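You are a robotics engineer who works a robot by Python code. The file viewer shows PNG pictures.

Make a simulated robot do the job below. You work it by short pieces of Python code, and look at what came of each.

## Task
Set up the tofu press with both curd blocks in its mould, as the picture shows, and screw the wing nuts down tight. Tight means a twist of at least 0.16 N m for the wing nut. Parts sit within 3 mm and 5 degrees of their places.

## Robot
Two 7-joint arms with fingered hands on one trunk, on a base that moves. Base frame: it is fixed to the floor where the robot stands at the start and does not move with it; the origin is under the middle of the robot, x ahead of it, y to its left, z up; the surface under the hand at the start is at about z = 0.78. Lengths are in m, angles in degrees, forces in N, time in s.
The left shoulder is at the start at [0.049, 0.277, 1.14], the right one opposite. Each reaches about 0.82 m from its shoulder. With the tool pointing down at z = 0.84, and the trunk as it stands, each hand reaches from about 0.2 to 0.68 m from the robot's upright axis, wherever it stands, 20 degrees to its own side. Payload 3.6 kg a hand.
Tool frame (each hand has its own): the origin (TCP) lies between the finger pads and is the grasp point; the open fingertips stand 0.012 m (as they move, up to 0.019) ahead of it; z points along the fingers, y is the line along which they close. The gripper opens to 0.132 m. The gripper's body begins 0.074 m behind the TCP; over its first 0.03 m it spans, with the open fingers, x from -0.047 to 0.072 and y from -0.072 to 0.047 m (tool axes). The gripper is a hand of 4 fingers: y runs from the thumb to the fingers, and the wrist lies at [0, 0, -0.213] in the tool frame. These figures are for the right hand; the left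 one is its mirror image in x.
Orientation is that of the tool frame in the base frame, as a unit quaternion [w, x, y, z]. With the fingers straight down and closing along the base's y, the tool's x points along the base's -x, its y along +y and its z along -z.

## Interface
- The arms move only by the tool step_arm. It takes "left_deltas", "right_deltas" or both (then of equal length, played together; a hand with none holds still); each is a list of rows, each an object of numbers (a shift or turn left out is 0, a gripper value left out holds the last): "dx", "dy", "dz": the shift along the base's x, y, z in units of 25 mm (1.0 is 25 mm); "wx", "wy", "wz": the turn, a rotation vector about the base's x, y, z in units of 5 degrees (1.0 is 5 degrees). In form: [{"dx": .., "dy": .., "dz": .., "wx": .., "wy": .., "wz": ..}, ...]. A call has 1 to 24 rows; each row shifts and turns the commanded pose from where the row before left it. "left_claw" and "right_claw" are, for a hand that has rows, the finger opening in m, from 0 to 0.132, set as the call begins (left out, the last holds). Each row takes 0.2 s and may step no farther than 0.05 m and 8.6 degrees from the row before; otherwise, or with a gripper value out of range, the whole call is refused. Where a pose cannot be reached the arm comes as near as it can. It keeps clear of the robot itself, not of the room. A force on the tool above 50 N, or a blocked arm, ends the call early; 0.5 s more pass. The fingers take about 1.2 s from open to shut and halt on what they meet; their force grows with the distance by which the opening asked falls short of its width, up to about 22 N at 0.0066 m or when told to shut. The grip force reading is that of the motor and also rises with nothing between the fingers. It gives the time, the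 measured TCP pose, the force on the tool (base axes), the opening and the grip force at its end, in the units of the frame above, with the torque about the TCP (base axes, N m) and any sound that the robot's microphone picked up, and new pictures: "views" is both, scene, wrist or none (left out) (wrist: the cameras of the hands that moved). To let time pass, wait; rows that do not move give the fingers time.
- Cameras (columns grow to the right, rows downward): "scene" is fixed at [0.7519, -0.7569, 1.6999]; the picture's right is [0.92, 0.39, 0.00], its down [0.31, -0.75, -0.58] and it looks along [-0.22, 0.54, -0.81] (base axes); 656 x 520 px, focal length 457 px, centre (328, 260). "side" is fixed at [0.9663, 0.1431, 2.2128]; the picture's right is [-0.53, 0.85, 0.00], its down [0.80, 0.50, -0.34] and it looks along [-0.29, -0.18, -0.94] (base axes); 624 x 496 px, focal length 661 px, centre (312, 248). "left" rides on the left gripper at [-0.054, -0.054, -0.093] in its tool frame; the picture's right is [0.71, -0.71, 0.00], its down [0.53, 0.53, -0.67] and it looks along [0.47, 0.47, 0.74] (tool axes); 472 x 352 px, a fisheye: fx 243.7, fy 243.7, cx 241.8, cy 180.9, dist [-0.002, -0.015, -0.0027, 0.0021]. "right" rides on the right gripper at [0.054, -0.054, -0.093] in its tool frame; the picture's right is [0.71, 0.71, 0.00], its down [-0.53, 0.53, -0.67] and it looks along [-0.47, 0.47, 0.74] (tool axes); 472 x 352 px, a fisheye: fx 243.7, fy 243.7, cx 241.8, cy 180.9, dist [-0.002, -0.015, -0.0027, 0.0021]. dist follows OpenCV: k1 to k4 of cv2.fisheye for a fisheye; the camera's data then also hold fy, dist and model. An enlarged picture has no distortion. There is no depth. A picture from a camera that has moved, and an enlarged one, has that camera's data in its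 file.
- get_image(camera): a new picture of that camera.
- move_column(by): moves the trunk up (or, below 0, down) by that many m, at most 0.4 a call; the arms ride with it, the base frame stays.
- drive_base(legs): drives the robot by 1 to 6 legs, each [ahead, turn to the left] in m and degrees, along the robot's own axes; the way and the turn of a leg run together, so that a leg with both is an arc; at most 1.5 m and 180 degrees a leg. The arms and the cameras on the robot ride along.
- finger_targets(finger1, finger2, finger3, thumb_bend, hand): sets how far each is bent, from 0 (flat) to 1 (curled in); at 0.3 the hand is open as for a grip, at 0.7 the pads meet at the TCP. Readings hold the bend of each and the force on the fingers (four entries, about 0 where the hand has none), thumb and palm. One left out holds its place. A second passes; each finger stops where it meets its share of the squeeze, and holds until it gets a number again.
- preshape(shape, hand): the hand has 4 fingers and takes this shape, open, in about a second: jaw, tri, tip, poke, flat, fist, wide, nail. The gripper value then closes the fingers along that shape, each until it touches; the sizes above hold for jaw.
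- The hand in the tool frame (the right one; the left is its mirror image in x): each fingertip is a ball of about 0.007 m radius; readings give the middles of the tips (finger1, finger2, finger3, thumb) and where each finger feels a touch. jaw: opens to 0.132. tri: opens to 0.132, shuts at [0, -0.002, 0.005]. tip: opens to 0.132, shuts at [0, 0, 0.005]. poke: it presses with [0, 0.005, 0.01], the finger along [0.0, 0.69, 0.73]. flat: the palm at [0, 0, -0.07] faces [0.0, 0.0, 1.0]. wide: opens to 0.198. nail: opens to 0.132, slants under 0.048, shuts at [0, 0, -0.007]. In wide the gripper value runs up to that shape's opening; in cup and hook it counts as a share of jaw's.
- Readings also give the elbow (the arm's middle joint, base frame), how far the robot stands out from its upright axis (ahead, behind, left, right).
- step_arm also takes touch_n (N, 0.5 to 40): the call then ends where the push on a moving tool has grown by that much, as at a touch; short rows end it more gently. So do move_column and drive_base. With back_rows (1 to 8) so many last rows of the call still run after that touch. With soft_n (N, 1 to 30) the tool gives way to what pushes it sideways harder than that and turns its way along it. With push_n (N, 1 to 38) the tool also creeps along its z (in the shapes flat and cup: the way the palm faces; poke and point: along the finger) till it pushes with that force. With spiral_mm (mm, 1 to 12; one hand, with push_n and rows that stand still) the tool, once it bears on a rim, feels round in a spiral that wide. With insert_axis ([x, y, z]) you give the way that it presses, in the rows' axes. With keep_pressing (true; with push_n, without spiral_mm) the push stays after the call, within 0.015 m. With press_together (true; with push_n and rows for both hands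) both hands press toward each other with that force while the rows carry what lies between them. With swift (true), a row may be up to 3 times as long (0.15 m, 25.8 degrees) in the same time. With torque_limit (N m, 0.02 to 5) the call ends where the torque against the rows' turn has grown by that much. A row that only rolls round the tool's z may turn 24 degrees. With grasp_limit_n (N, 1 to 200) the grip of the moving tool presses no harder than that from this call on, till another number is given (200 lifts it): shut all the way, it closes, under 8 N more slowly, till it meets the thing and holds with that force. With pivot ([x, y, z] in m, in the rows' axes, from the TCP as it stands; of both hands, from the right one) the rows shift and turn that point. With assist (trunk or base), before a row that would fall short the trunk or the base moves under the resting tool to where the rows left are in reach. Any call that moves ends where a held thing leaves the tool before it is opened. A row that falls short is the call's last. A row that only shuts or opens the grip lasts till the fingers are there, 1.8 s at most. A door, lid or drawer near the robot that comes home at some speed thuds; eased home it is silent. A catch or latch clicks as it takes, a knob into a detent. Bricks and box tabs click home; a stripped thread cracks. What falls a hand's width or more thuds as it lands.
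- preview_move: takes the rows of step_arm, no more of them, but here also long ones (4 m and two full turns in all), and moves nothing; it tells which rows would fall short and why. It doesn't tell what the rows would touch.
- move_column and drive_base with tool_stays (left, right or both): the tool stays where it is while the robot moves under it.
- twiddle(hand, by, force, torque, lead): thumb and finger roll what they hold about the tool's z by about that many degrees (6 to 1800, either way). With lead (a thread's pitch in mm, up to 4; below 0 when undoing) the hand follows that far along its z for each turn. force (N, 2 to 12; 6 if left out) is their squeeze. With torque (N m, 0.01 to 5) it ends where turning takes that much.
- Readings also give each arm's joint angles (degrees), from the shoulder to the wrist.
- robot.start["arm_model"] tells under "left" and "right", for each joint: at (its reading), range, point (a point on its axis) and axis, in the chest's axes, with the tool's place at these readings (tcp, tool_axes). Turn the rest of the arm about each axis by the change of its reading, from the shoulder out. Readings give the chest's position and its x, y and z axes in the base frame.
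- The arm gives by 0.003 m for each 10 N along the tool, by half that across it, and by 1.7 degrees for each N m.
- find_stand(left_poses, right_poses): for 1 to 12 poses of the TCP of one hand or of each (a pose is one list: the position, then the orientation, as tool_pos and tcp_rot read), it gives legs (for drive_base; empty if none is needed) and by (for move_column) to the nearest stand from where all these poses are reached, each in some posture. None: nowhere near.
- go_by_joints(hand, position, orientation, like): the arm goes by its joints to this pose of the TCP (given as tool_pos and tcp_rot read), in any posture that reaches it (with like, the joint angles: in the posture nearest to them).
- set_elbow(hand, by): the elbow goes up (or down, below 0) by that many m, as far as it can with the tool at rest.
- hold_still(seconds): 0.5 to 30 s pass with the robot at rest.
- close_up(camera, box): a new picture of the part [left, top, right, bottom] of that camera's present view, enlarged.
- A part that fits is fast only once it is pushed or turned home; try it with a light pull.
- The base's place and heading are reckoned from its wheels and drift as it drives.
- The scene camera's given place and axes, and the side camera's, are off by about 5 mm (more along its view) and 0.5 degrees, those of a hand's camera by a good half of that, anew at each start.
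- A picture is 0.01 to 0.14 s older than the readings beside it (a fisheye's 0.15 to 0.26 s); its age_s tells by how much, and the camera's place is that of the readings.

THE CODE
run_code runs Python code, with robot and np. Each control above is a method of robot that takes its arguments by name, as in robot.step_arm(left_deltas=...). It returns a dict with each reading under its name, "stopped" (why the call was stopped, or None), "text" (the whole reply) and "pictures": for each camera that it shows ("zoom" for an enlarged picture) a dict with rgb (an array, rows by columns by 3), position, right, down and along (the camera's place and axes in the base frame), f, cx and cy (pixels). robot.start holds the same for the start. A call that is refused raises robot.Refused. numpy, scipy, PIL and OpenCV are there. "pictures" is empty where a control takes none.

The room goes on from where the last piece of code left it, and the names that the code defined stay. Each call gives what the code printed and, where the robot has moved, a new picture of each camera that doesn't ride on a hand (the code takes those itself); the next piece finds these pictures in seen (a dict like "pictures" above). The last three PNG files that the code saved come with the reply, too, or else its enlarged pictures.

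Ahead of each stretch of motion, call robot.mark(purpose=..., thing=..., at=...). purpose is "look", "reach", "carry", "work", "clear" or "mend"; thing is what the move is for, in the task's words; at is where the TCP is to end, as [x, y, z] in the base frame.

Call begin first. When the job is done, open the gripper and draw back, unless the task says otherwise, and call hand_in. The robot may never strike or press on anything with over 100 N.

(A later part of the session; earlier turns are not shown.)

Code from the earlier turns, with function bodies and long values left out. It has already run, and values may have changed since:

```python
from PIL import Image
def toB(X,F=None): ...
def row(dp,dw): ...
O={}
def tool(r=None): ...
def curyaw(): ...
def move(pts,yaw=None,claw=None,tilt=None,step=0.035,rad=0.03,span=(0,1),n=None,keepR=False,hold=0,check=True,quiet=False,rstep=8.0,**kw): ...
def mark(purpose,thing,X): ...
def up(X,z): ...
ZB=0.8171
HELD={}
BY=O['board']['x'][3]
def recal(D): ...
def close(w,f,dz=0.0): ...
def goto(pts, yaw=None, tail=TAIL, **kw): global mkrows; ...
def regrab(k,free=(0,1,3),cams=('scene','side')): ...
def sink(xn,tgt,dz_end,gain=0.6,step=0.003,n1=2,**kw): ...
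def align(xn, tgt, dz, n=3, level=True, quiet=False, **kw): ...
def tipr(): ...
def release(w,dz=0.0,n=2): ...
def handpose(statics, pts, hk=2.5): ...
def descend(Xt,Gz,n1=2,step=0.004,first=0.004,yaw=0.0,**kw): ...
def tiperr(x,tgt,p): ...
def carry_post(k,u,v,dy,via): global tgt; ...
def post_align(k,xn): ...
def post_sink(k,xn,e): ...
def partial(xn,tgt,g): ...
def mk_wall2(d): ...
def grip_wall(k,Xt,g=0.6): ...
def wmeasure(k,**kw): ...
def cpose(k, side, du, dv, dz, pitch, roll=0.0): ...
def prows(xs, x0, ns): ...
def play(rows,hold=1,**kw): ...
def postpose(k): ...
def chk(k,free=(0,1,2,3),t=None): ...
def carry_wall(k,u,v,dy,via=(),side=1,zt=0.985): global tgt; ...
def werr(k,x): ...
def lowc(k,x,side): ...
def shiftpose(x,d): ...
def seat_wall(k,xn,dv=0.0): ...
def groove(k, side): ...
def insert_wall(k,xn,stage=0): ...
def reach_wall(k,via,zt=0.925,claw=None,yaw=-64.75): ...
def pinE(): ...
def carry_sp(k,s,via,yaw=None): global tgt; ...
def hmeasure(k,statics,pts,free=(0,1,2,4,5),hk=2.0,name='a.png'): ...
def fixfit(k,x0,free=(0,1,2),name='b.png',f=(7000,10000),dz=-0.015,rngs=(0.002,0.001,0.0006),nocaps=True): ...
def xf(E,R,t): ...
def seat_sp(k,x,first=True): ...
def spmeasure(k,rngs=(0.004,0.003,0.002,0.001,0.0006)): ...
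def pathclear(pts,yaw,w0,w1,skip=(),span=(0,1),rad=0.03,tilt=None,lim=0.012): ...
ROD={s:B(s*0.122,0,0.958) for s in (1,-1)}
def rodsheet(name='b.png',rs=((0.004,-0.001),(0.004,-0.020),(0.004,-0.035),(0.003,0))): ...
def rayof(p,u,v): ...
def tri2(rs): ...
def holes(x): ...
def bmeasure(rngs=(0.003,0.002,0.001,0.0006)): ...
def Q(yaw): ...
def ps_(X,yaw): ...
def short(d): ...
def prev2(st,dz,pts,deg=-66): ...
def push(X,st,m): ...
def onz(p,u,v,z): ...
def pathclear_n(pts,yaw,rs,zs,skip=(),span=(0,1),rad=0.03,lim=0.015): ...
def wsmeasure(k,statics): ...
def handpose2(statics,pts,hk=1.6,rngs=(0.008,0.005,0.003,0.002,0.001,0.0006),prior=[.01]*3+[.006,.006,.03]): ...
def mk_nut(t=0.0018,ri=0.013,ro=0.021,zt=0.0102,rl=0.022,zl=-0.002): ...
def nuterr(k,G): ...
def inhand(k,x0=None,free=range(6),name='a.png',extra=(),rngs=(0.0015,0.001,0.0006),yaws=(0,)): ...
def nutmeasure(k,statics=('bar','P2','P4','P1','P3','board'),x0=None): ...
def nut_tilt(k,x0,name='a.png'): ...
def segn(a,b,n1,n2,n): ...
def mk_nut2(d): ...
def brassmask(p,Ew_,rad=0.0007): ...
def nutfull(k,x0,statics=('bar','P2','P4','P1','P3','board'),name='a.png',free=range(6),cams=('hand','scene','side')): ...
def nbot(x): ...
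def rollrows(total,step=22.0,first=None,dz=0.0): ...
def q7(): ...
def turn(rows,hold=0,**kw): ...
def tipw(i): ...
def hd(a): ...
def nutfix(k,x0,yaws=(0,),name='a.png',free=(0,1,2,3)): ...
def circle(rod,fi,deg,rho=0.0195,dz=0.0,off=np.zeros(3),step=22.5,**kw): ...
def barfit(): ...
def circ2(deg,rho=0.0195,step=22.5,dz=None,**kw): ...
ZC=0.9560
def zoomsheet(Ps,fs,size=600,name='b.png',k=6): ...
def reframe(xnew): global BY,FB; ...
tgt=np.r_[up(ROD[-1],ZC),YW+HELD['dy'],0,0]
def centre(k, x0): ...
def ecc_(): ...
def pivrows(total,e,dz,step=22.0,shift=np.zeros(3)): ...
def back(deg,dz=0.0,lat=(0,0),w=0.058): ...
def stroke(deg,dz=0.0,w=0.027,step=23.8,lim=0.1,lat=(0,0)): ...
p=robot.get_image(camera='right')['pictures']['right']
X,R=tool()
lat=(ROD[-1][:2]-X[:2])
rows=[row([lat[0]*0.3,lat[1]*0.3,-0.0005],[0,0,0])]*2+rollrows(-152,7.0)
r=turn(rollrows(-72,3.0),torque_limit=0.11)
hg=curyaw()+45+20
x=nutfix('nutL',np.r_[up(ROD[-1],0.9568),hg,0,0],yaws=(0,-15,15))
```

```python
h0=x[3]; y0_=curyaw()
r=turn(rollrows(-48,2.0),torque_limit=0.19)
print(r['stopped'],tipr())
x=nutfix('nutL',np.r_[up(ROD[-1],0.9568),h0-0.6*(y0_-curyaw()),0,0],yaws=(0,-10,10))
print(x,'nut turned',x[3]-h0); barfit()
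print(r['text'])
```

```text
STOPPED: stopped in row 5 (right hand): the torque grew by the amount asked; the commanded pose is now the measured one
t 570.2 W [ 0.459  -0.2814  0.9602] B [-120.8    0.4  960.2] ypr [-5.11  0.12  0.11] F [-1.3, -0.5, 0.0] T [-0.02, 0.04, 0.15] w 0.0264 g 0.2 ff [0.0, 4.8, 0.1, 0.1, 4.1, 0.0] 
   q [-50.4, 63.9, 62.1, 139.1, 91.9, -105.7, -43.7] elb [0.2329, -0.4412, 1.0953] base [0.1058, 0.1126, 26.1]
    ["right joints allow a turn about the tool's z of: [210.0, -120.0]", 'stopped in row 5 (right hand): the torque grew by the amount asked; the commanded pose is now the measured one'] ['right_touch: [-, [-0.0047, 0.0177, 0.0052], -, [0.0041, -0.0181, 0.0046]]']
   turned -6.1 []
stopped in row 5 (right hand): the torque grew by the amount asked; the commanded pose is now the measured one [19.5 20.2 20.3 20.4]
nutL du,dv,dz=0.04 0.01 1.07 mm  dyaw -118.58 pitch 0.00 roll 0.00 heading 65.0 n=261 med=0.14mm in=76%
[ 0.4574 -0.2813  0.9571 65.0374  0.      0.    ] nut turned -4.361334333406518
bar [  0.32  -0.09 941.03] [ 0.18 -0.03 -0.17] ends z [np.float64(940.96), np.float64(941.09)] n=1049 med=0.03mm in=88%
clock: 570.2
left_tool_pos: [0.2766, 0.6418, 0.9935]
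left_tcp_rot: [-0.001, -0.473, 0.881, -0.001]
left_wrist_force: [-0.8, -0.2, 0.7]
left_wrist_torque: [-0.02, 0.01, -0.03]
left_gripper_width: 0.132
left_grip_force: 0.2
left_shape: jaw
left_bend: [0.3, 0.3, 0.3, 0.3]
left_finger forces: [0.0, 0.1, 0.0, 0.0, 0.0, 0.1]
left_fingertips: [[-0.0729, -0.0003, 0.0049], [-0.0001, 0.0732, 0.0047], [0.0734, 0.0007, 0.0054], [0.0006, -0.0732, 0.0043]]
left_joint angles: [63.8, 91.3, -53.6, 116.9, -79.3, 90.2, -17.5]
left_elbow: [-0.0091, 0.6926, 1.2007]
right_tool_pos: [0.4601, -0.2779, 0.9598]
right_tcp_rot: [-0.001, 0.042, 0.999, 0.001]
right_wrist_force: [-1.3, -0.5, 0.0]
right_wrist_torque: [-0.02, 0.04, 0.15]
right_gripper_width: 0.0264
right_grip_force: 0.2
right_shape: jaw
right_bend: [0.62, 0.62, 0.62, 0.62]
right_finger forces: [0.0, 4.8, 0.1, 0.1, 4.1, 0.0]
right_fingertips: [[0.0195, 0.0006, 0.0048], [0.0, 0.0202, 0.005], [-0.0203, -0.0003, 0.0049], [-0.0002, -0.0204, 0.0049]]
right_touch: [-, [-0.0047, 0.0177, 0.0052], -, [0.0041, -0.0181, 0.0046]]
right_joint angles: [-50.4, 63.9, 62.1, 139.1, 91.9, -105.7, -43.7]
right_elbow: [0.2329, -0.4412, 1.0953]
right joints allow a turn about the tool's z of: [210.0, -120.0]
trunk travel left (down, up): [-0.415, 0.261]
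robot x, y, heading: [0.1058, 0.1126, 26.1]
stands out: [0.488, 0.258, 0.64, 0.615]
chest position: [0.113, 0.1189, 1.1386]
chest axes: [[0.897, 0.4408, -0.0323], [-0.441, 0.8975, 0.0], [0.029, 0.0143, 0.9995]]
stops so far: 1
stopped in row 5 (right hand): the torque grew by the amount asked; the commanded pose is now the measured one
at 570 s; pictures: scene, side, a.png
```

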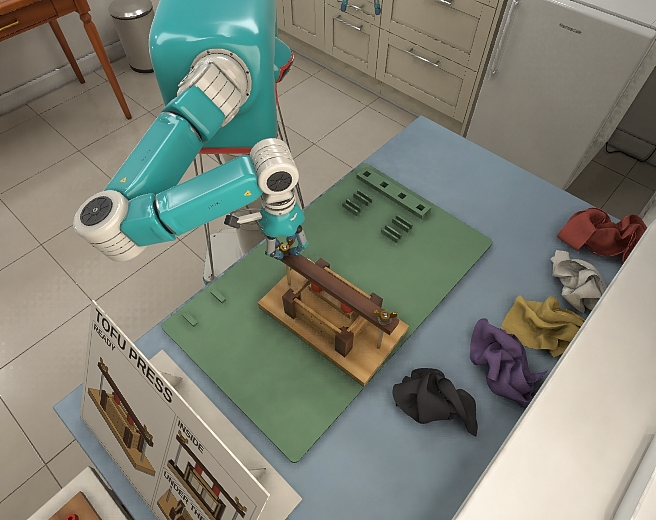

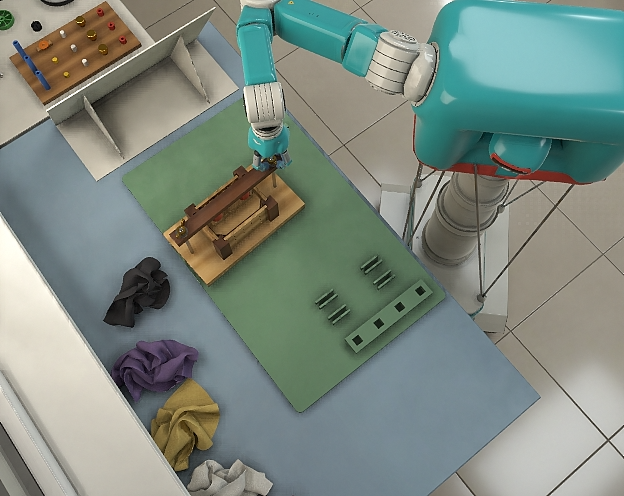

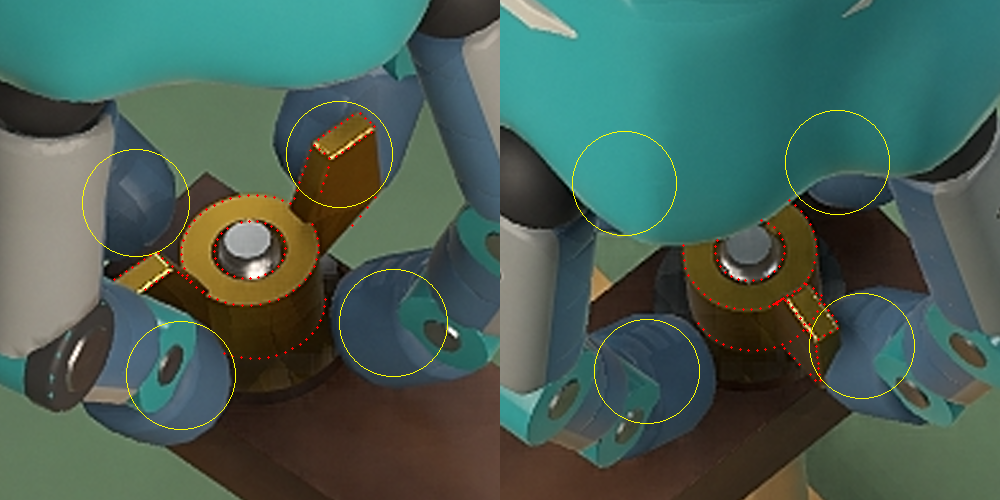

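```python
h0=x[3]; y0_=curyaw()
r=turn(rollrows(-5.0,1.25),hold=3,torque_limit=0.18)
ff=r['right_finger forces']; print(r['stopped'],tipr(),'torque from fingers',sum(ff[:5])*0.0182)
x=nutfix('nutL',np.r_[up(ROD[-1],0.9568),h0-0.6*(y0_-curyaw()),0,0],yaws=(0,-10,10))
print(x,'nut turned',x[3]-h0); barfit()
print([l for l in r['text'].split('\n') if 'mean' in l or 'sound' in l])
```

```text
t 572.5 W [ 0.459  -0.2817  0.9603] B [-120.7    0.1  960.3] ypr [-9.7   0.12  0.1 ] F [-2.2, 0.2, 1.1] T [-0.01, -0.01, 0.31] w 0.026 g 0.0 ff [0.1, 8.2, 0.0, 0.0, 7.1, 0.1] 
   q [-50.4, 64.0, 62.1, 139.0, 92.0, -105.7, -39.2] elb [0.234, -0.4397, 1.0948] base [0.1058, 0.1126, 26.1]
    ["right joints allow a turn about the tool's z of: [210.0, -130.0]"] ['right_mean force: [-1.21, 0.09, 1.49]', 'right_touch: [-, [-0.0041, 0.0195, 0.0052], -, [0.0035, -0.0189, 0.0052]]']
   turned -4.6 []
None [19.5 20.2 20.3 20.4] torque from fingers 0.28028
nutL du,dv,dz=0.09 -0.03 1.13 mm  dyaw -121.81 pitch 0.00 roll 0.00 heading 61.8 n=263 med=0.12mm in=79%
[ 0.4575 -0.2813  0.9571 61.8094  0.      0.    ] nut turned -3.228045052080688
bar [  0.32  -0.09 941.03] [ 0.18 -0.03 -0.16] ends z [np.float64(940.97), np.float64(941.09)] n=1045 med=0.03mm in=89%
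['left_mean force: [-0.43, 0.17, -0.35]', 'right_mean force: [-1.21, 0.09, 1.49]']
at 573 s; pictures: scene, side, a.png
```

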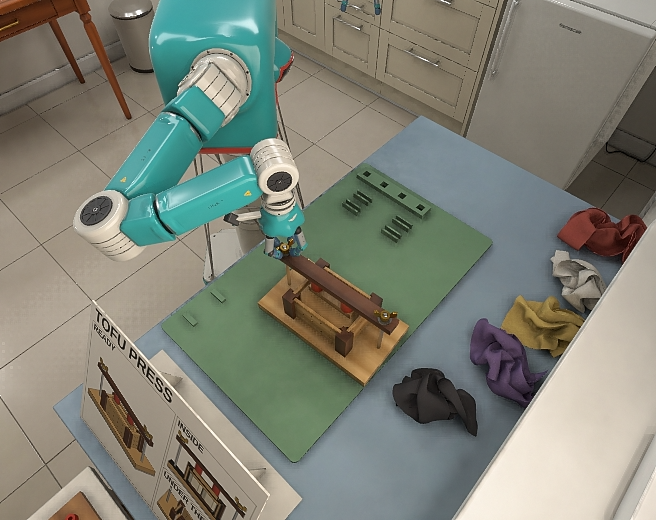

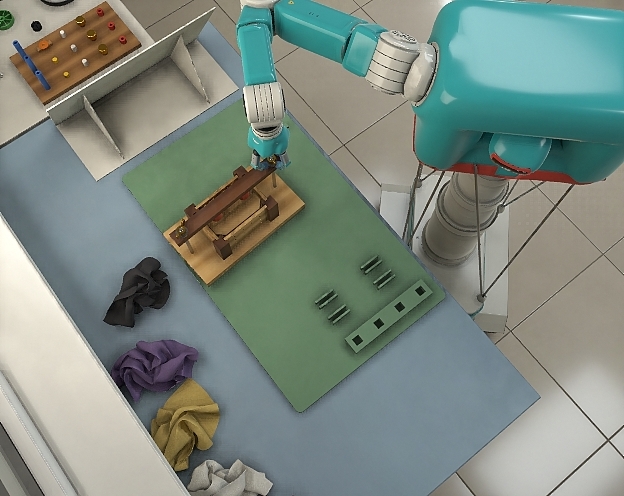

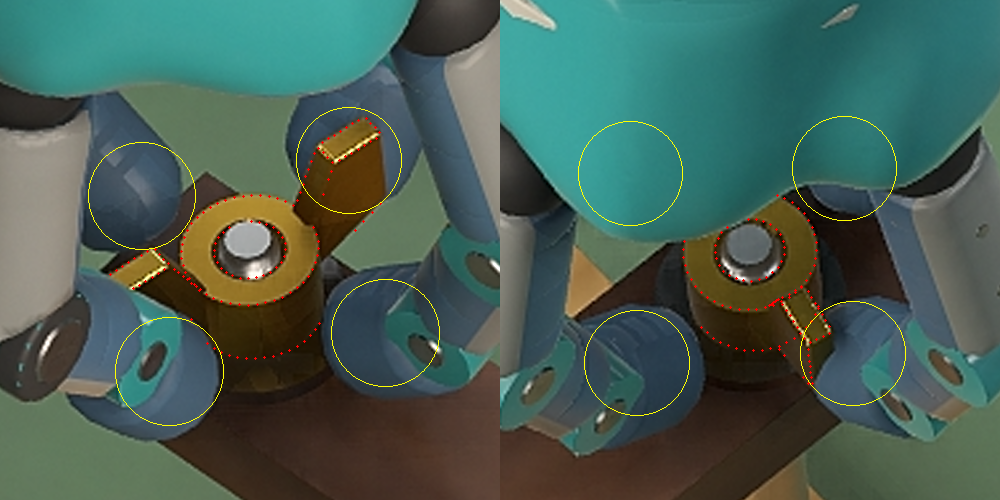

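```python
xN=x.copy()
tgtN=tgt.copy(); tgt=np.r_[up(ROD[1],ZC),0,0,0]
xF=nutfix('nutR',np.r_[up(ROD[1],0.9568),17.8,0,0],yaws=(0,-10,10)); print(xF)
```

```text
nutR du,dv,dz=-0.07 -0.04 0.78 mm  dyaw 17.81 pitch 0.00 roll 0.00 heading 17.8 n=366 med=0.11mm in=79%
[ 0.6922 -0.3482  0.9568 17.8099  0.      0.    ]
at 573 s; pictures: a.png
```

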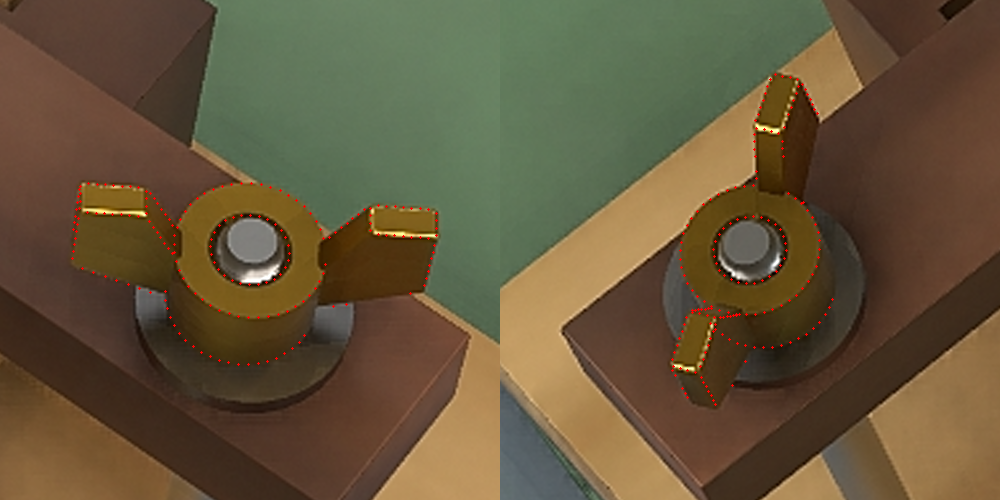

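```python
X,R=tool()
mark('clear','near wing nut',X+[0,0,0.03])
r=turn([row([0,0,0],[0,0,np.radians(3)]),row([0,0,0.002],[0,0,np.radians(3)])],right_claw=0.056)
print(r['stopped'],tipr(),r['right_finger forces'])
assert min(tipr())>30
X,R=tool()
G=np.r_[up(ROD[1],0.9605)]
pts=[np.r_[X[:2],0.992],np.r_[(X[:2]+G[:2])/2,1.0],np.r_[G[:2],0.992],G]
HELD.clear()
pathclear(pts,-27.2,0.056,0.056,span=(0.15,0.8))
mark('reach','far wing nut',G)
r=goto(pts,-27.2,span=(0.15,0.8))
tgt=tgtN; x=nutfix('nutL',xN.copy(),yaws=(0,-10,10),name='b.png'); print(x)
tgt=np.r_[up(ROD[1],ZC),0,0,0]; xF=nutfix('nutR',xF.copy(),yaws=(0,)); print(xF)
```

```text
t 573.5 W [ 0.4593 -0.2816  0.9621] B [-120.4    0.3  962.1] ypr [-4.42  0.24  0.22] F [0.0, -0.2, -0.1] T [-0.03, -0.01, -0.01] w 0.0562 g 0.1 ff [0.0, 0.0, 0.0, 0.0, 0.0, 0.0] 
   q [-50.3, 64.0, 62.5, 139.0, 92.4, -106.1, -44.4] elb [0.234, -0.4397, 1.0948] base [0.1058, 0.1126, 26.1]
    ["right joints allow a turn about the tool's z of: [210.0, -120.0]"] []
   turned 5.3 []
None [34.3 35.3 34.1 34.7] [0.0, 0.0, 0.0, 0.0, 0.0, 0.0]
{'bar': (7.5, 'tip1', 26, 27)}
t 577.1 W [ 0.6916 -0.3499  0.9585] B [121.7  -1.6 958.5] ypr [-27.23  -0.25  -0.06] F [0.4, -0.1, 1.0] T [0.02, -0.04, 0.02] w 0.0561 g 0.1 ff [0.1, 0.0, 0.0, 0.0, 0.0, 0.0] 
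   q [-40.8, 109.6, 25.4, 79.9, 112.2, -76.3, -50.3] elb [0.4126, -0.3814, 1.2324] base [0.1058, 0.1126, 26.1]
    ["right joints allow a turn about the tool's z of: [220.0, -120.0]"] []
   err [-0.1 -1.9 -2. ]
nutL du,dv,dz=0.12 -0.06 1.13 mm  dyaw -121.53 pitch 0.00 roll 0.00 heading 62.1 n=355 med=0.13mm in=84%
[ 0.4575 -0.2813  0.9571 62.0887  0.      0.    ]
nutR du,dv,dz=-0.04 0.06 0.71 mm  dyaw 17.68 pitch 0.00 roll 0.00 heading 17.7 n=213 med=0.12mm in=79%
[ 0.6922 -0.3481  0.9567 17.6799  0.      0.    ]
at 577 s; pictures: scene, side, b.png, a.png
```

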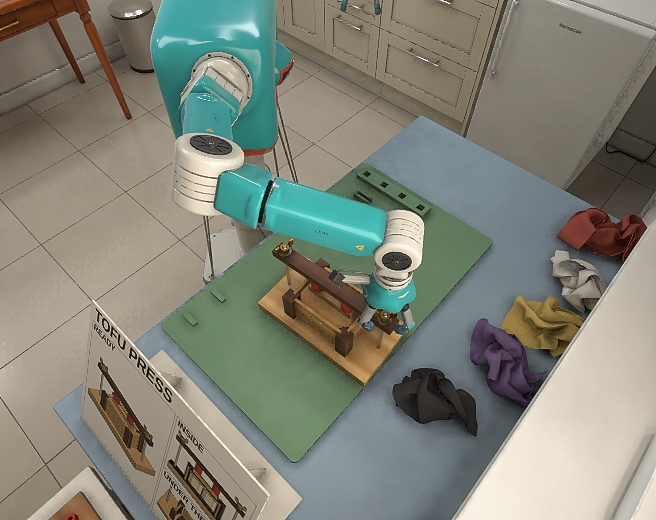

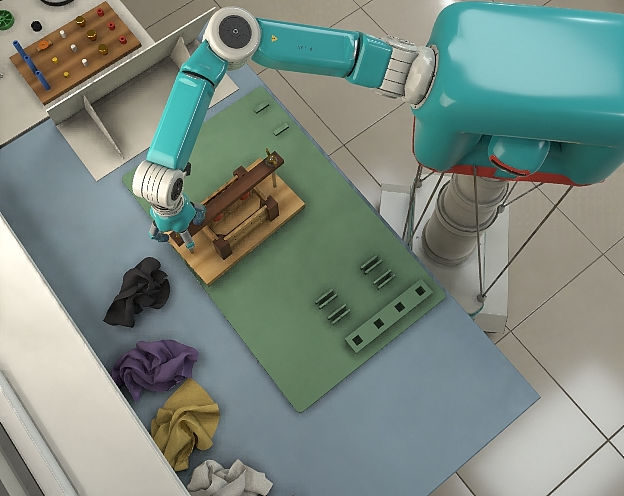

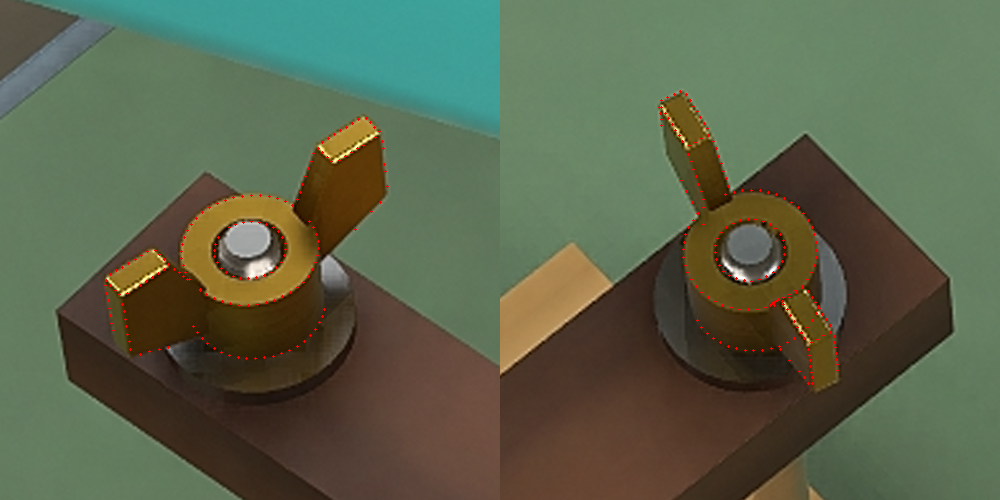

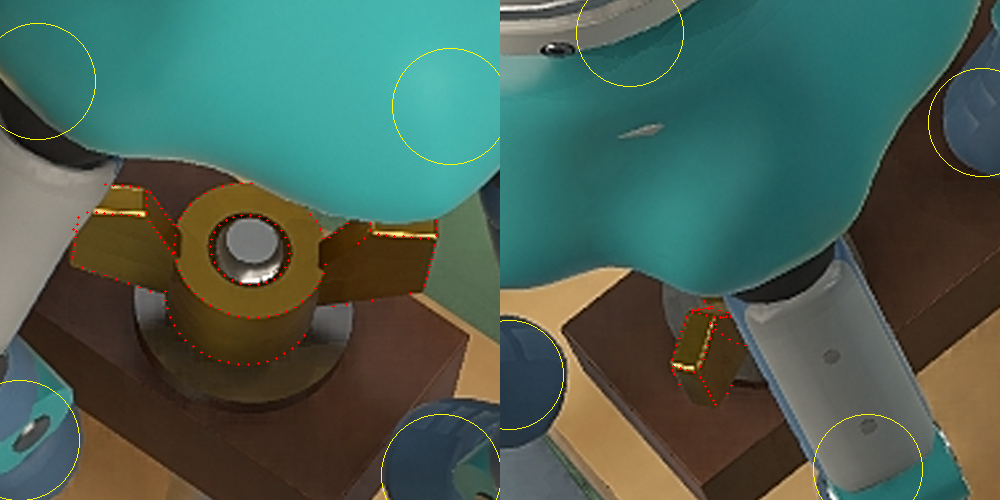

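```python
out=centre('nutR',xF.copy()); print(out)
X,R=tool(); print(X, ROD[1][:2]-X[:2])
```

```text
nut - tool (world) [-0.55  1.53 -1.64] rod - tool [ 0.63  1.82 -1.77] yaw-hand 45.4 n=112 med=0.09mm in=96%
(array([-0.0006,  0.0015, -0.0016]), array([ 0.6911, -0.3484,  0.9568, 18.1673,  0.    ,  0.    ]))
[ 0.6916 -0.3499  0.9585] [0.0007 0.0018]
at 577 s; pictures: b.png
```

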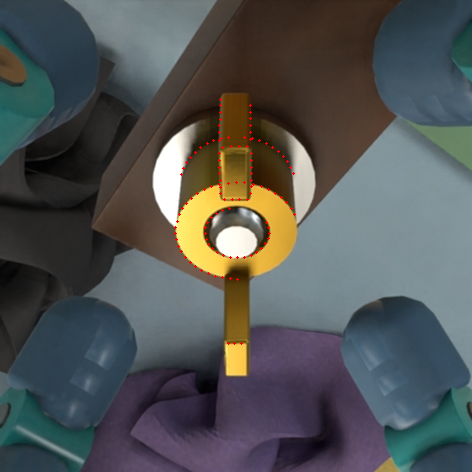

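```python
mark('work','far wing nut',np.r_[up(ROD[1],0.960)])
h0=xF[3]
rows=[row([0.0,0.0007,0.0007],[0,0,0])]*2+rollrows(-12,6.0)+rollrows(-30,1.5)
print(len(rows))
r=turn(rows,right_claw=0.026,grasp_limit_n=14.0,torque_limit=0.26)
ff=r['right_finger forces']; print(r['stopped'],tipr(),'torque from fingers',sum(ff[:5])*0.0182)
xF=nutfix('nutR',np.r_[up(ROD[1],0.9568),curyaw()+68,0,0],yaws=(0,-10,10)); print(xF,'nut turned',xF[3]-h0); barfit()
```

```text
24
STOPPED: stopped in row 15 (right hand): the torque grew by the amount asked; the commanded pose is now the measured one
t 581.2 W [ 0.692  -0.3482  0.961 ] B [121.7   0.2 961. ] ypr [-53.94  -0.41  -0.05] F [0.3, -0.7, 2.4] T [0.0, -0.02, 0.21] w 0.0234 g 0.0 ff [0.0, 5.7, 0.1, 0.1, 7.0, 0.0] 
   q [-39.7, 109.5, 24.7, 79.9, 111.8, -76.9, -23.4] elb [0.4126, -0.3814, 1.2324] base [0.1058, 0.1126, 26.1]
    ["right joints allow a turn about the tool's z of: [190.0, -150.0]", 'stopped in row 15 (right hand): the torque grew by the amount asked; the commanded pose is now the measured one'] ['right_touch: [-, [-0.004, 0.0205, 0.0058], -, [0.004, -0.0179, 0.0065]]']
   turned -26.7 []
stopped in row 15 (right hand): the torque grew by the amount asked; the commanded pose is now the measured one [19.7 21.5 19.2 20. ] torque from fingers 0.23478000000000002
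nutR du,dv,dz=-0.08 -0.07 0.84 mm  dyaw 17.89 pitch 0.00 roll 0.00 heading 17.9 n=170 med=0.12mm in=71%
[ 0.6922 -0.3482  0.9568 17.8865  0.      0.    ] nut turned 0.2065447362286541
bar [  0.76  -0.07 941.05] [ 0.18 -0.04 -0.22] ends z [np.float64(940.96), np.float64(941.13)] n=918 med=0.03mm in=90%
at 581 s; pictures: scene, side, a.png
```

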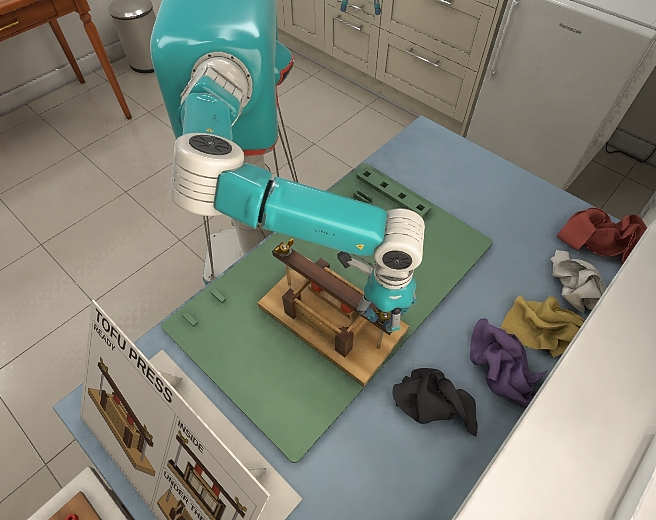

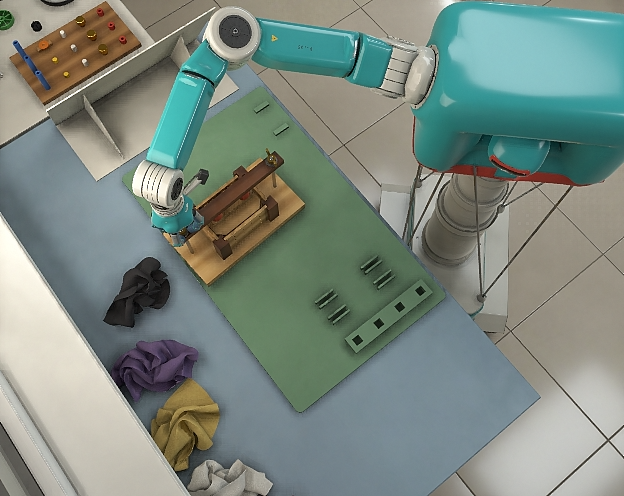

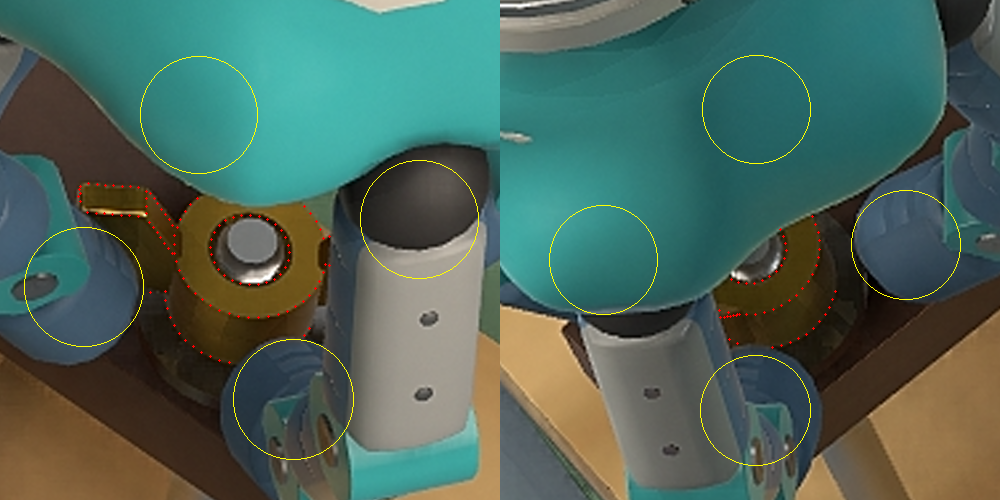

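```python
X,R=tool()
G=np.array([0.52,-0.12,1.08])
mark('clear','far wing nut',G)
r=turn([row([0,0,0],[0,0,np.radians(3)]),row([0,0,0.003],[0,0,np.radians(3)])],right_claw=0.056)
print(r['stopped'],tipr(),r['right_finger forces'])
assert min(tipr())>30
X,R=tool(); HELD.clear()
pts=[np.r_[X[:2],1.02],G]
pathclear(pts,curyaw(),0.056,0.132)
```

```text
t 582.1 W [ 0.6919 -0.3483  0.964 ] B [121.6   0.  964. ] ypr [-48.3   -0.3   -0.12] F [0.3, 0.1, -0.5] T [0.0, 0.03, 0.01] w 0.056 g 0.1 ff [0.0, 0.1, 0.1, 0.0, 0.0, 0.0] 
   q [-39.0, 109.3, 24.7, 79.8, 111.7, -77.6, -29.1] elb [0.4069, -0.3803, 1.2306] base [0.1058, 0.1126, 26.1]
    ["right joints allow a turn about the tool's z of: [200.0, -140.0]"] []
   turned 5.6 []
None [35.5 36.1 35.3 34.8] [0.0, 0.1, 0.1, 0.0, 0.0, 0.0]
{'wing': (8.7, 'tip2', 0, 30)}
at 582 s; pictures: scene, side
```

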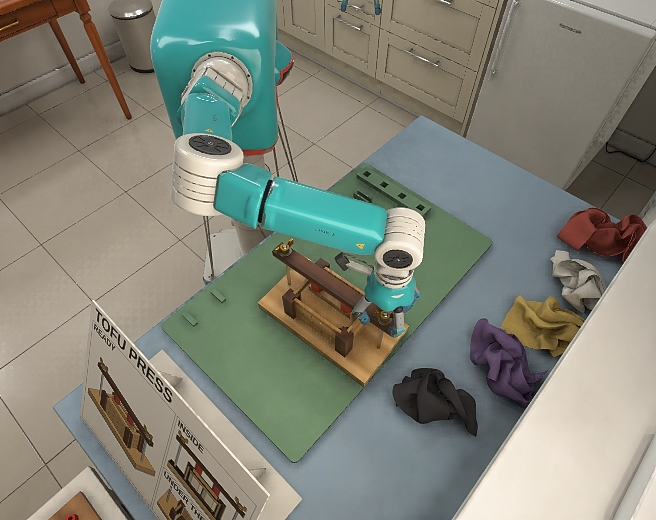

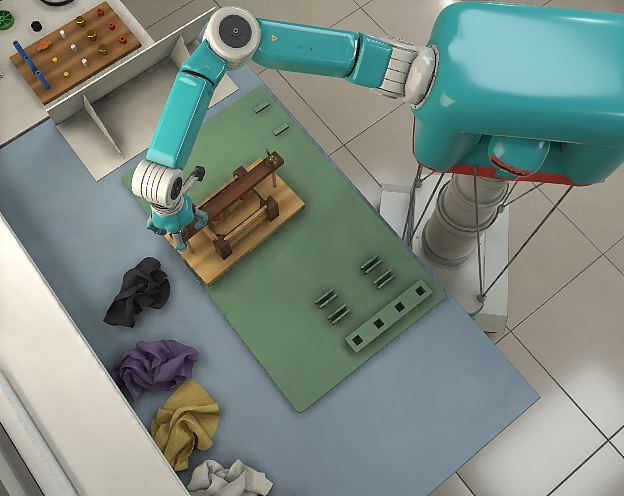

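```python
X,R=tool()
G=np.array([0.60,-0.03,1.05])
mark('clear','far wing nut',G)
pts=[np.r_[X[:2],1.03],G]
pathclear(pts,curyaw(),0.056,0.132)
r=move(pts,curyaw(),claw=0.132,grasp_limit_n=200.0)
barfit()
tgt=np.r_[up(ROD[1],ZC),0,0,0]; xF=nutfix('nutR',xF.copy(),yaws=(0,)); print(xF)
tgt=tgtN; xN=nutfix('nutL',xN.copy(),yaws=(0,),name='b.png'); print(xN)
print(list(O.keys()))
```

```text
{'wing': (8.7, 'tip2', 0, 34)}
t 585.0 W [ 0.5991 -0.0302  1.0521] B [ -54.9  280.4 1052.1] ypr [-48.56  -0.16   0.2 ] F [-0.6, 0.6, -0.6] T [-0.01, 0.01, -0.02] w 0.1319 g 0.0 ff [0.0, 0.0, 0.0, 0.1, 0.0, 0.0] 
   q [-36.0, 135.8, 46.0, 110.3, 125.5, -75.3, 21.9] elb [0.4507, -0.269, 1.3219] base [0.1058, 0.1126, 26.1]
    ["right joints allow a turn about the tool's z of: [160.0, -200.0]"] []
bar [  0.37  -0.09 941.03] [ 0.18 -0.04 -0.11] ends z [np.float64(940.94), np.float64(941.13)] n=1179 med=0.03mm in=88%
nutR du,dv,dz=-0.08 -0.04 0.80 mm  dyaw 17.79 pitch 0.00 roll 0.00 heading 17.8 n=374 med=0.11mm in=79%
[ 0.6922 -0.3482  0.9568 17.7928  0.      0.    ]
nutL du,dv,dz=0.12 -0.08 1.15 mm  dyaw -121.50 pitch 0.00 roll 0.00 heading 62.1 n=356 med=0.12mm in=82%
[ 0.4575 -0.2814  0.9571 62.123   0.      0.    ]
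['board', 'slatL', 'slatR', 'bar', 'curdL', 'curdR', 'lid', 'spL', 'spR', 'washL', 'washR', 'nutL', 'nutR', 'slat3', 'P1', 'P2', 'P3', 'P4', 'W1', 'W2', 'W3', 'W4']
at 585 s; pictures: scene, side, a.png, b.png
```

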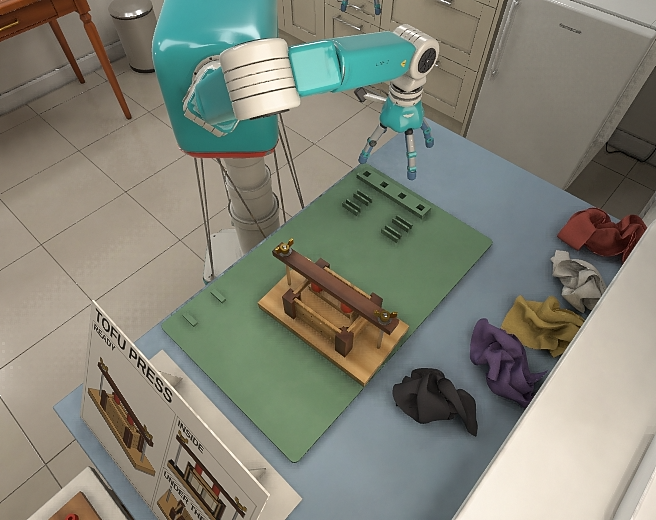

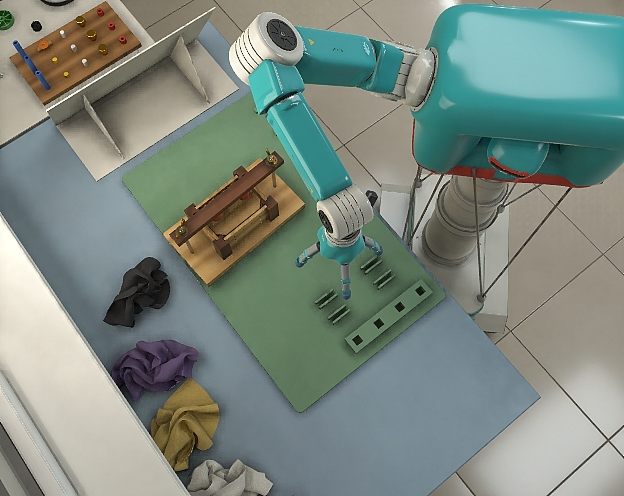

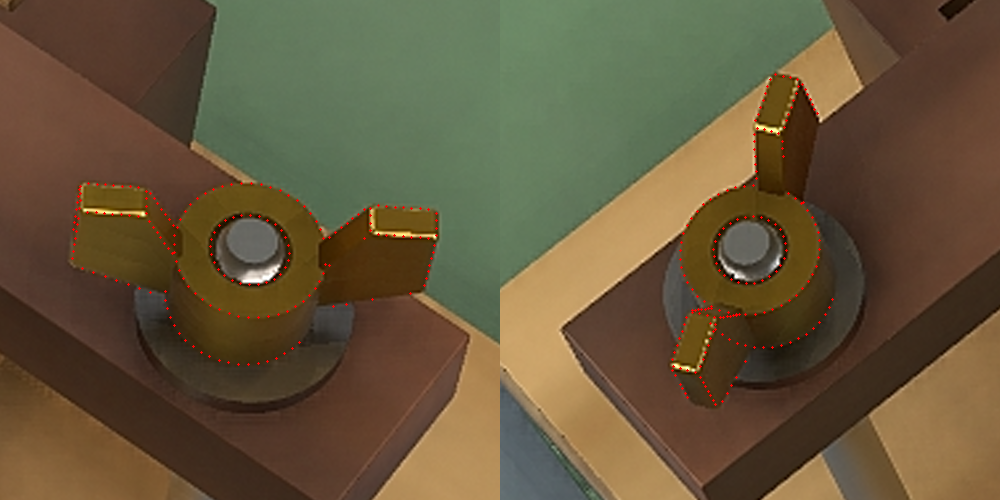

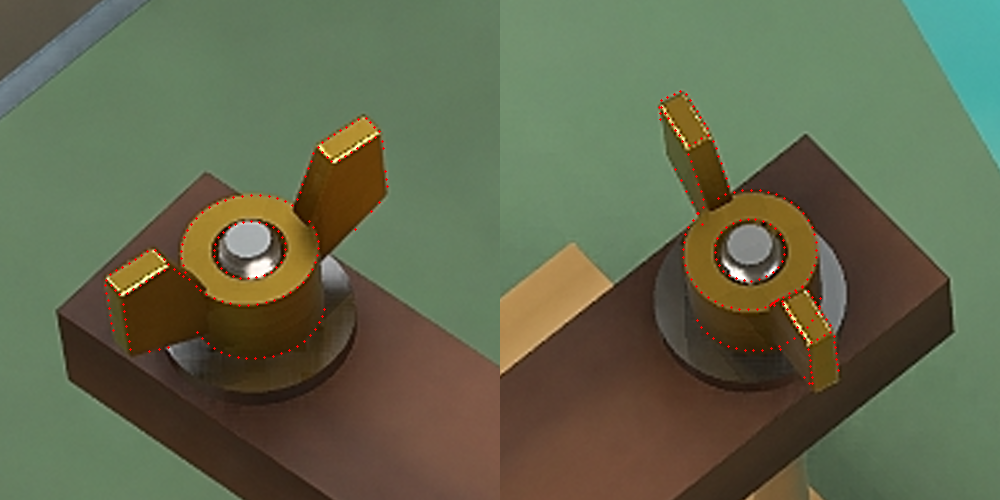

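```python
for k in ['board','P1','P2','P3','P4','W1','W2','W3','W4','lid','spL','spR','washL','washR','bar']:
    try:
        print('   stored',np.round((toB(O[k]['x'][:3])-[0,0,ZB])*1000,2),np.round(O[k]['x'][3:]-[BY,0,0],2)); chk(k)
    except Exception as e: print(k,'fail',repr(e)[:80])
z1=robot.close_up(camera='scene',box=[245,225,425,395])['pictures']['zoom']['rgb']
z2=robot.close_up(camera='side',box=[150,135,320,295])['pictures']['zoom']['rgb']
z3=robot.close_up(camera='scene',box=[70,300,290,520])['pictures']['zoom']['rgb']
for z,n in ((z1,'a.png'),(z2,'b.png'),(z3,'c.png')):
    im=Image.fromarray(z); im.resize((im.width*2,im.height*2),Image.LANCZOS).save(n)
```

```text
stored [ 0.  0. -0.] [ 0.   -0.02  0.03]
board B [-0.14 -0.02 -0.11] [-0.01 -0.02  0.03] n=157 med=0.09mm in=77%
   stored [-69.4   49.42  69.97] [-90.43  -0.03   0.28]
P1 B [-68.91  49.37  70.02] [-89.89  -0.03   0.28] n=282 med=0.06mm in=88%
   stored [69.15 49.15 70.02] [-179.28    0.17    0.1 ]
P2 B [69.17 49.42 70.04] [-180.1     0.17    0.1 ] n=321 med=0.05mm in=88%
   stored [-69.11 -48.78  70.03] [ 0.02 -0.08 -0.25]
P3 B [-68.89 -48.83  70.01] [-0.32 -0.08 -0.25] n=298 med=0.11mm in=84%
   stored [ 69.28 -49.27  70.01] [89.98  0.19 -0.18]
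P4 B [ 69.14 -48.94  70.  ] [90.1   0.19 -0.18] n=319 med=0.07mm in=92%
   stored [ -0. -49.  68.] [0. 0. 0.]
W1 B [  0.53 -48.46  67.03] [-0.09  0.    0.  ] n=330 med=0.14mm in=90%
   stored [ 0. 49. 68.] [0. 0. 0.]
W2 B [-1.55 48.99 65.68] [0.08 0.   0.  ] n=347 med=0.19mm in=61%
   stored [69.  0. 68.] [-90.   0.   0.]
W3 B [69.56  0.25 68.4 ] [-89.95   0.     0.  ] n=146 med=0.17mm in=73%
   stored [-69.  -0.  68.] [90.  0.  0.]
W4 B [-68.51  -0.36  67.25] [89.95  0.    0.  ] n=177 med=0.22mm in=59%
   stored [ 0.66 -0.65 77.71] [-0.42 -0.17  0.18]
lid B [ 1.38 -0.61 78.13] [-0.22 -0.17  0.18] n=446 med=0.23mm in=68%
   stored [ 38.44  -1.31 107.94] [20.92  0.    0.  ]
spL B [ 39.23  -1.52 107.96] [22.36  0.    0.  ] n=43 med=0.06mm in=84%
   stored [-37.52  -0.14 107.91] [20.92  0.    0.  ]
spR B [-36.78  -0.96 107.69] [18.76  0.    0.  ] n=41 med=0.07mm in=83%
   stored [121.89   0.28 126.6 ] [20.92  0.    0.  ]
washL B [122.61   0.12 126.95] [20.92  0.    0.  ] n=127 med=0.05mm in=73%
   stored [-121.6    -0.44  126.98] [20.92  0.    0.  ]
washR B [-121.56   -0.38  127.01] [20.92  0.    0.  ] n=123 med=0.15mm in=79%
   stored [  0.37  -0.1  123.93] [ 0.18 -0.03 -0.17]
bar B [  0.48  -0.09 123.94] [ 0.18 -0.03 -0.17] n=799 med=0.03mm in=89%
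at 585 s; pictures: a.png, b.png, c.png
```

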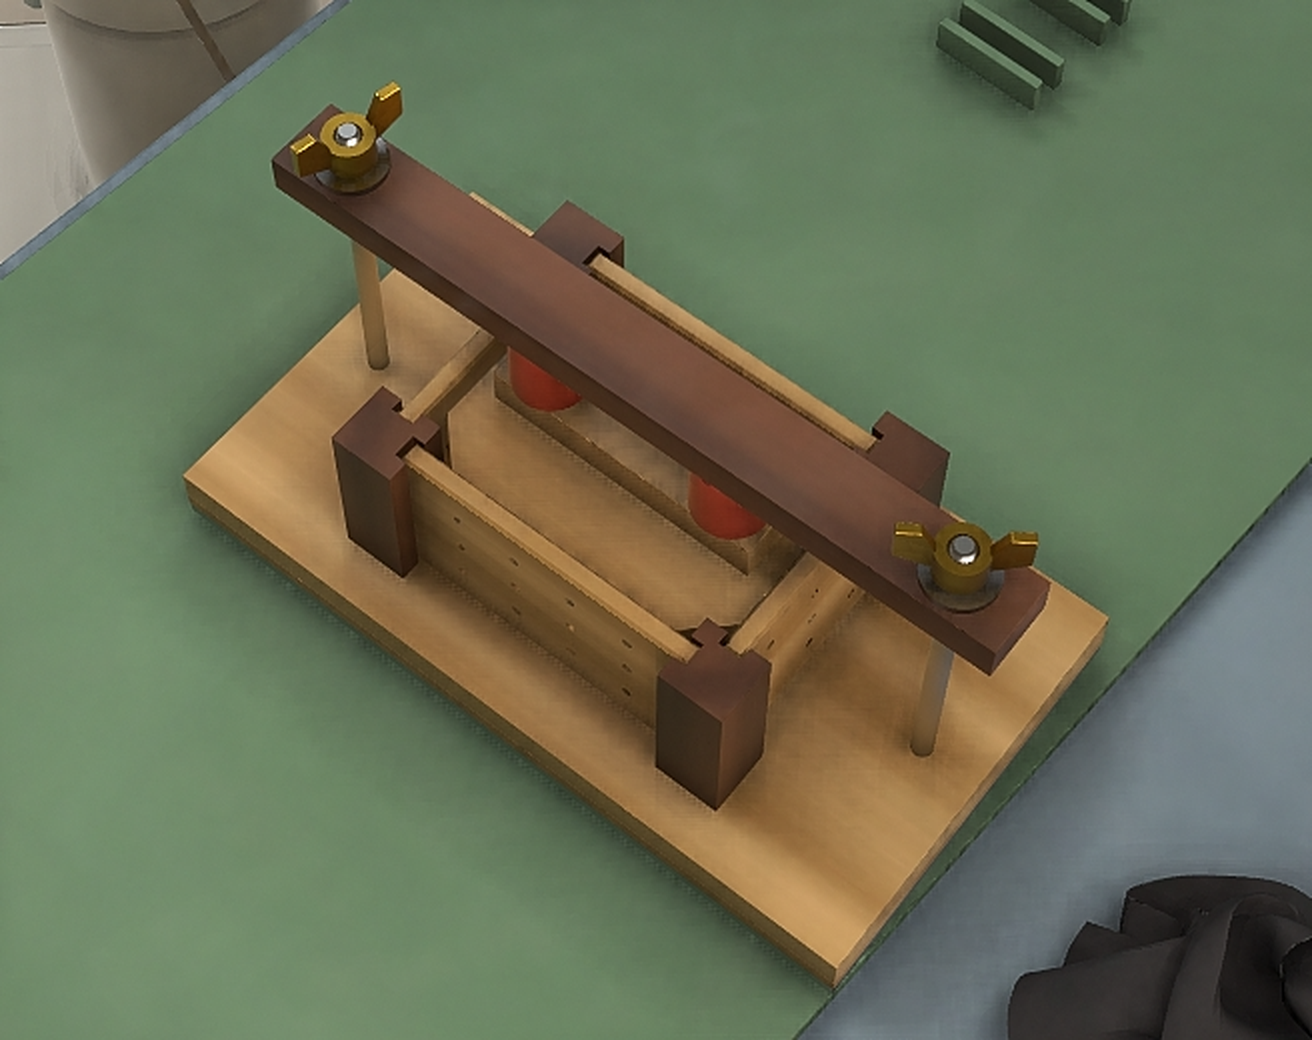

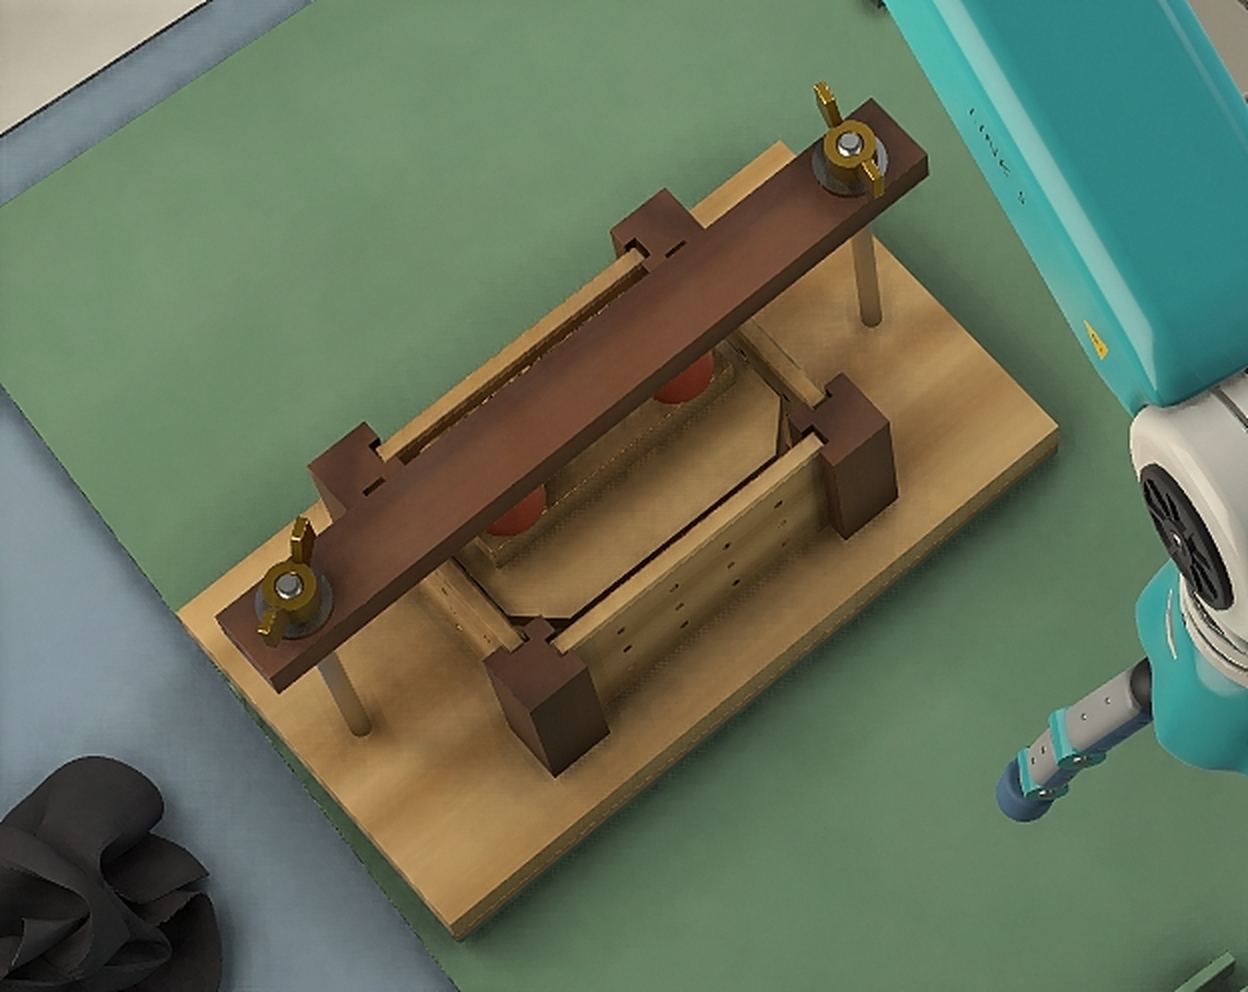

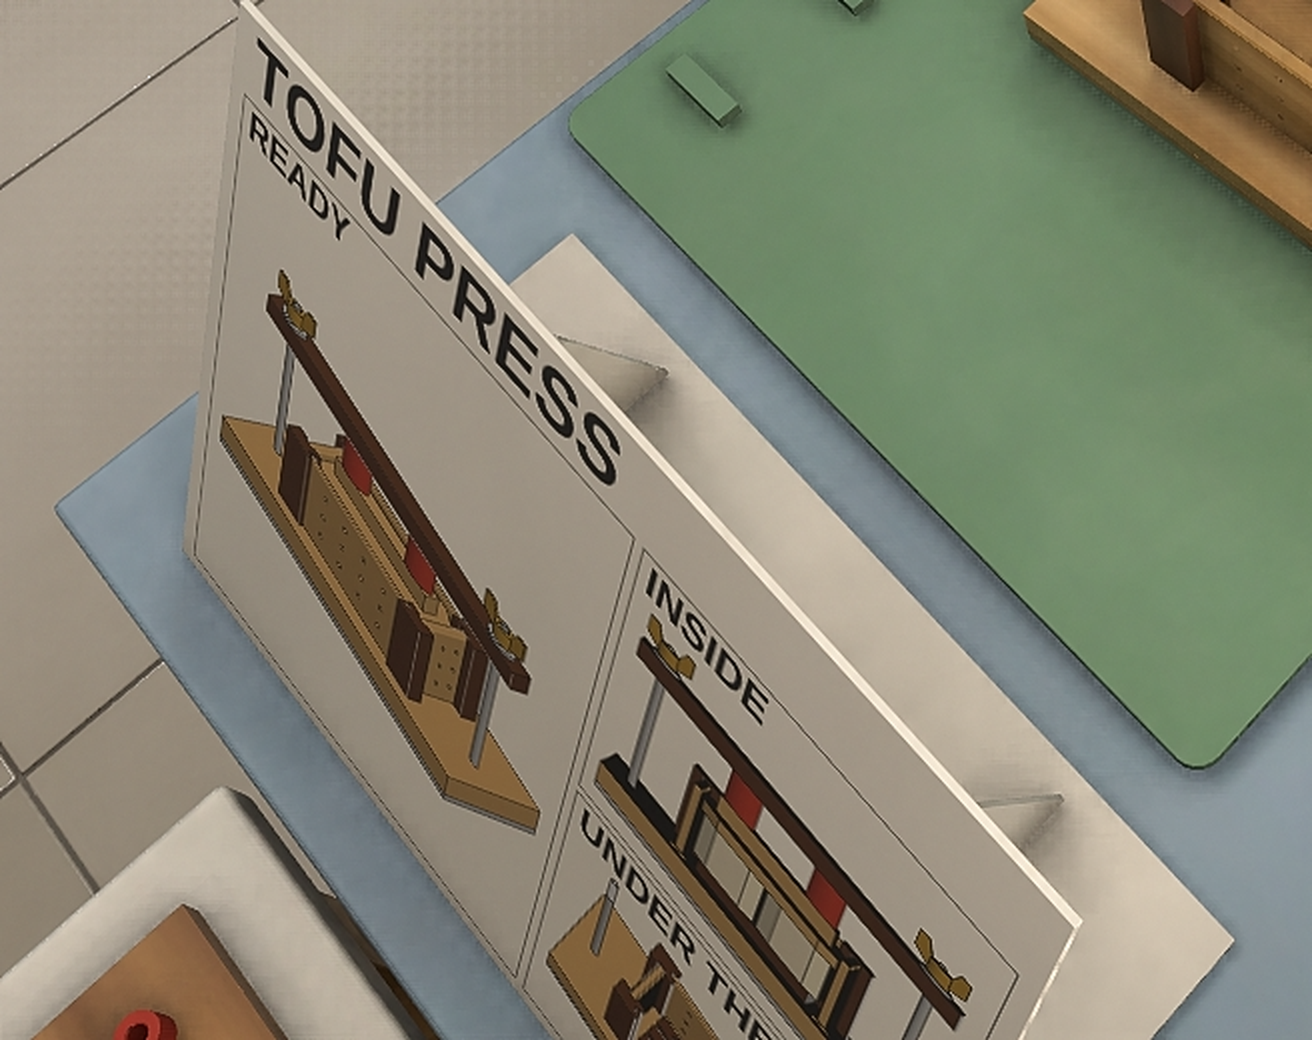

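Request:
hand_in()

```text
Handed in.
```

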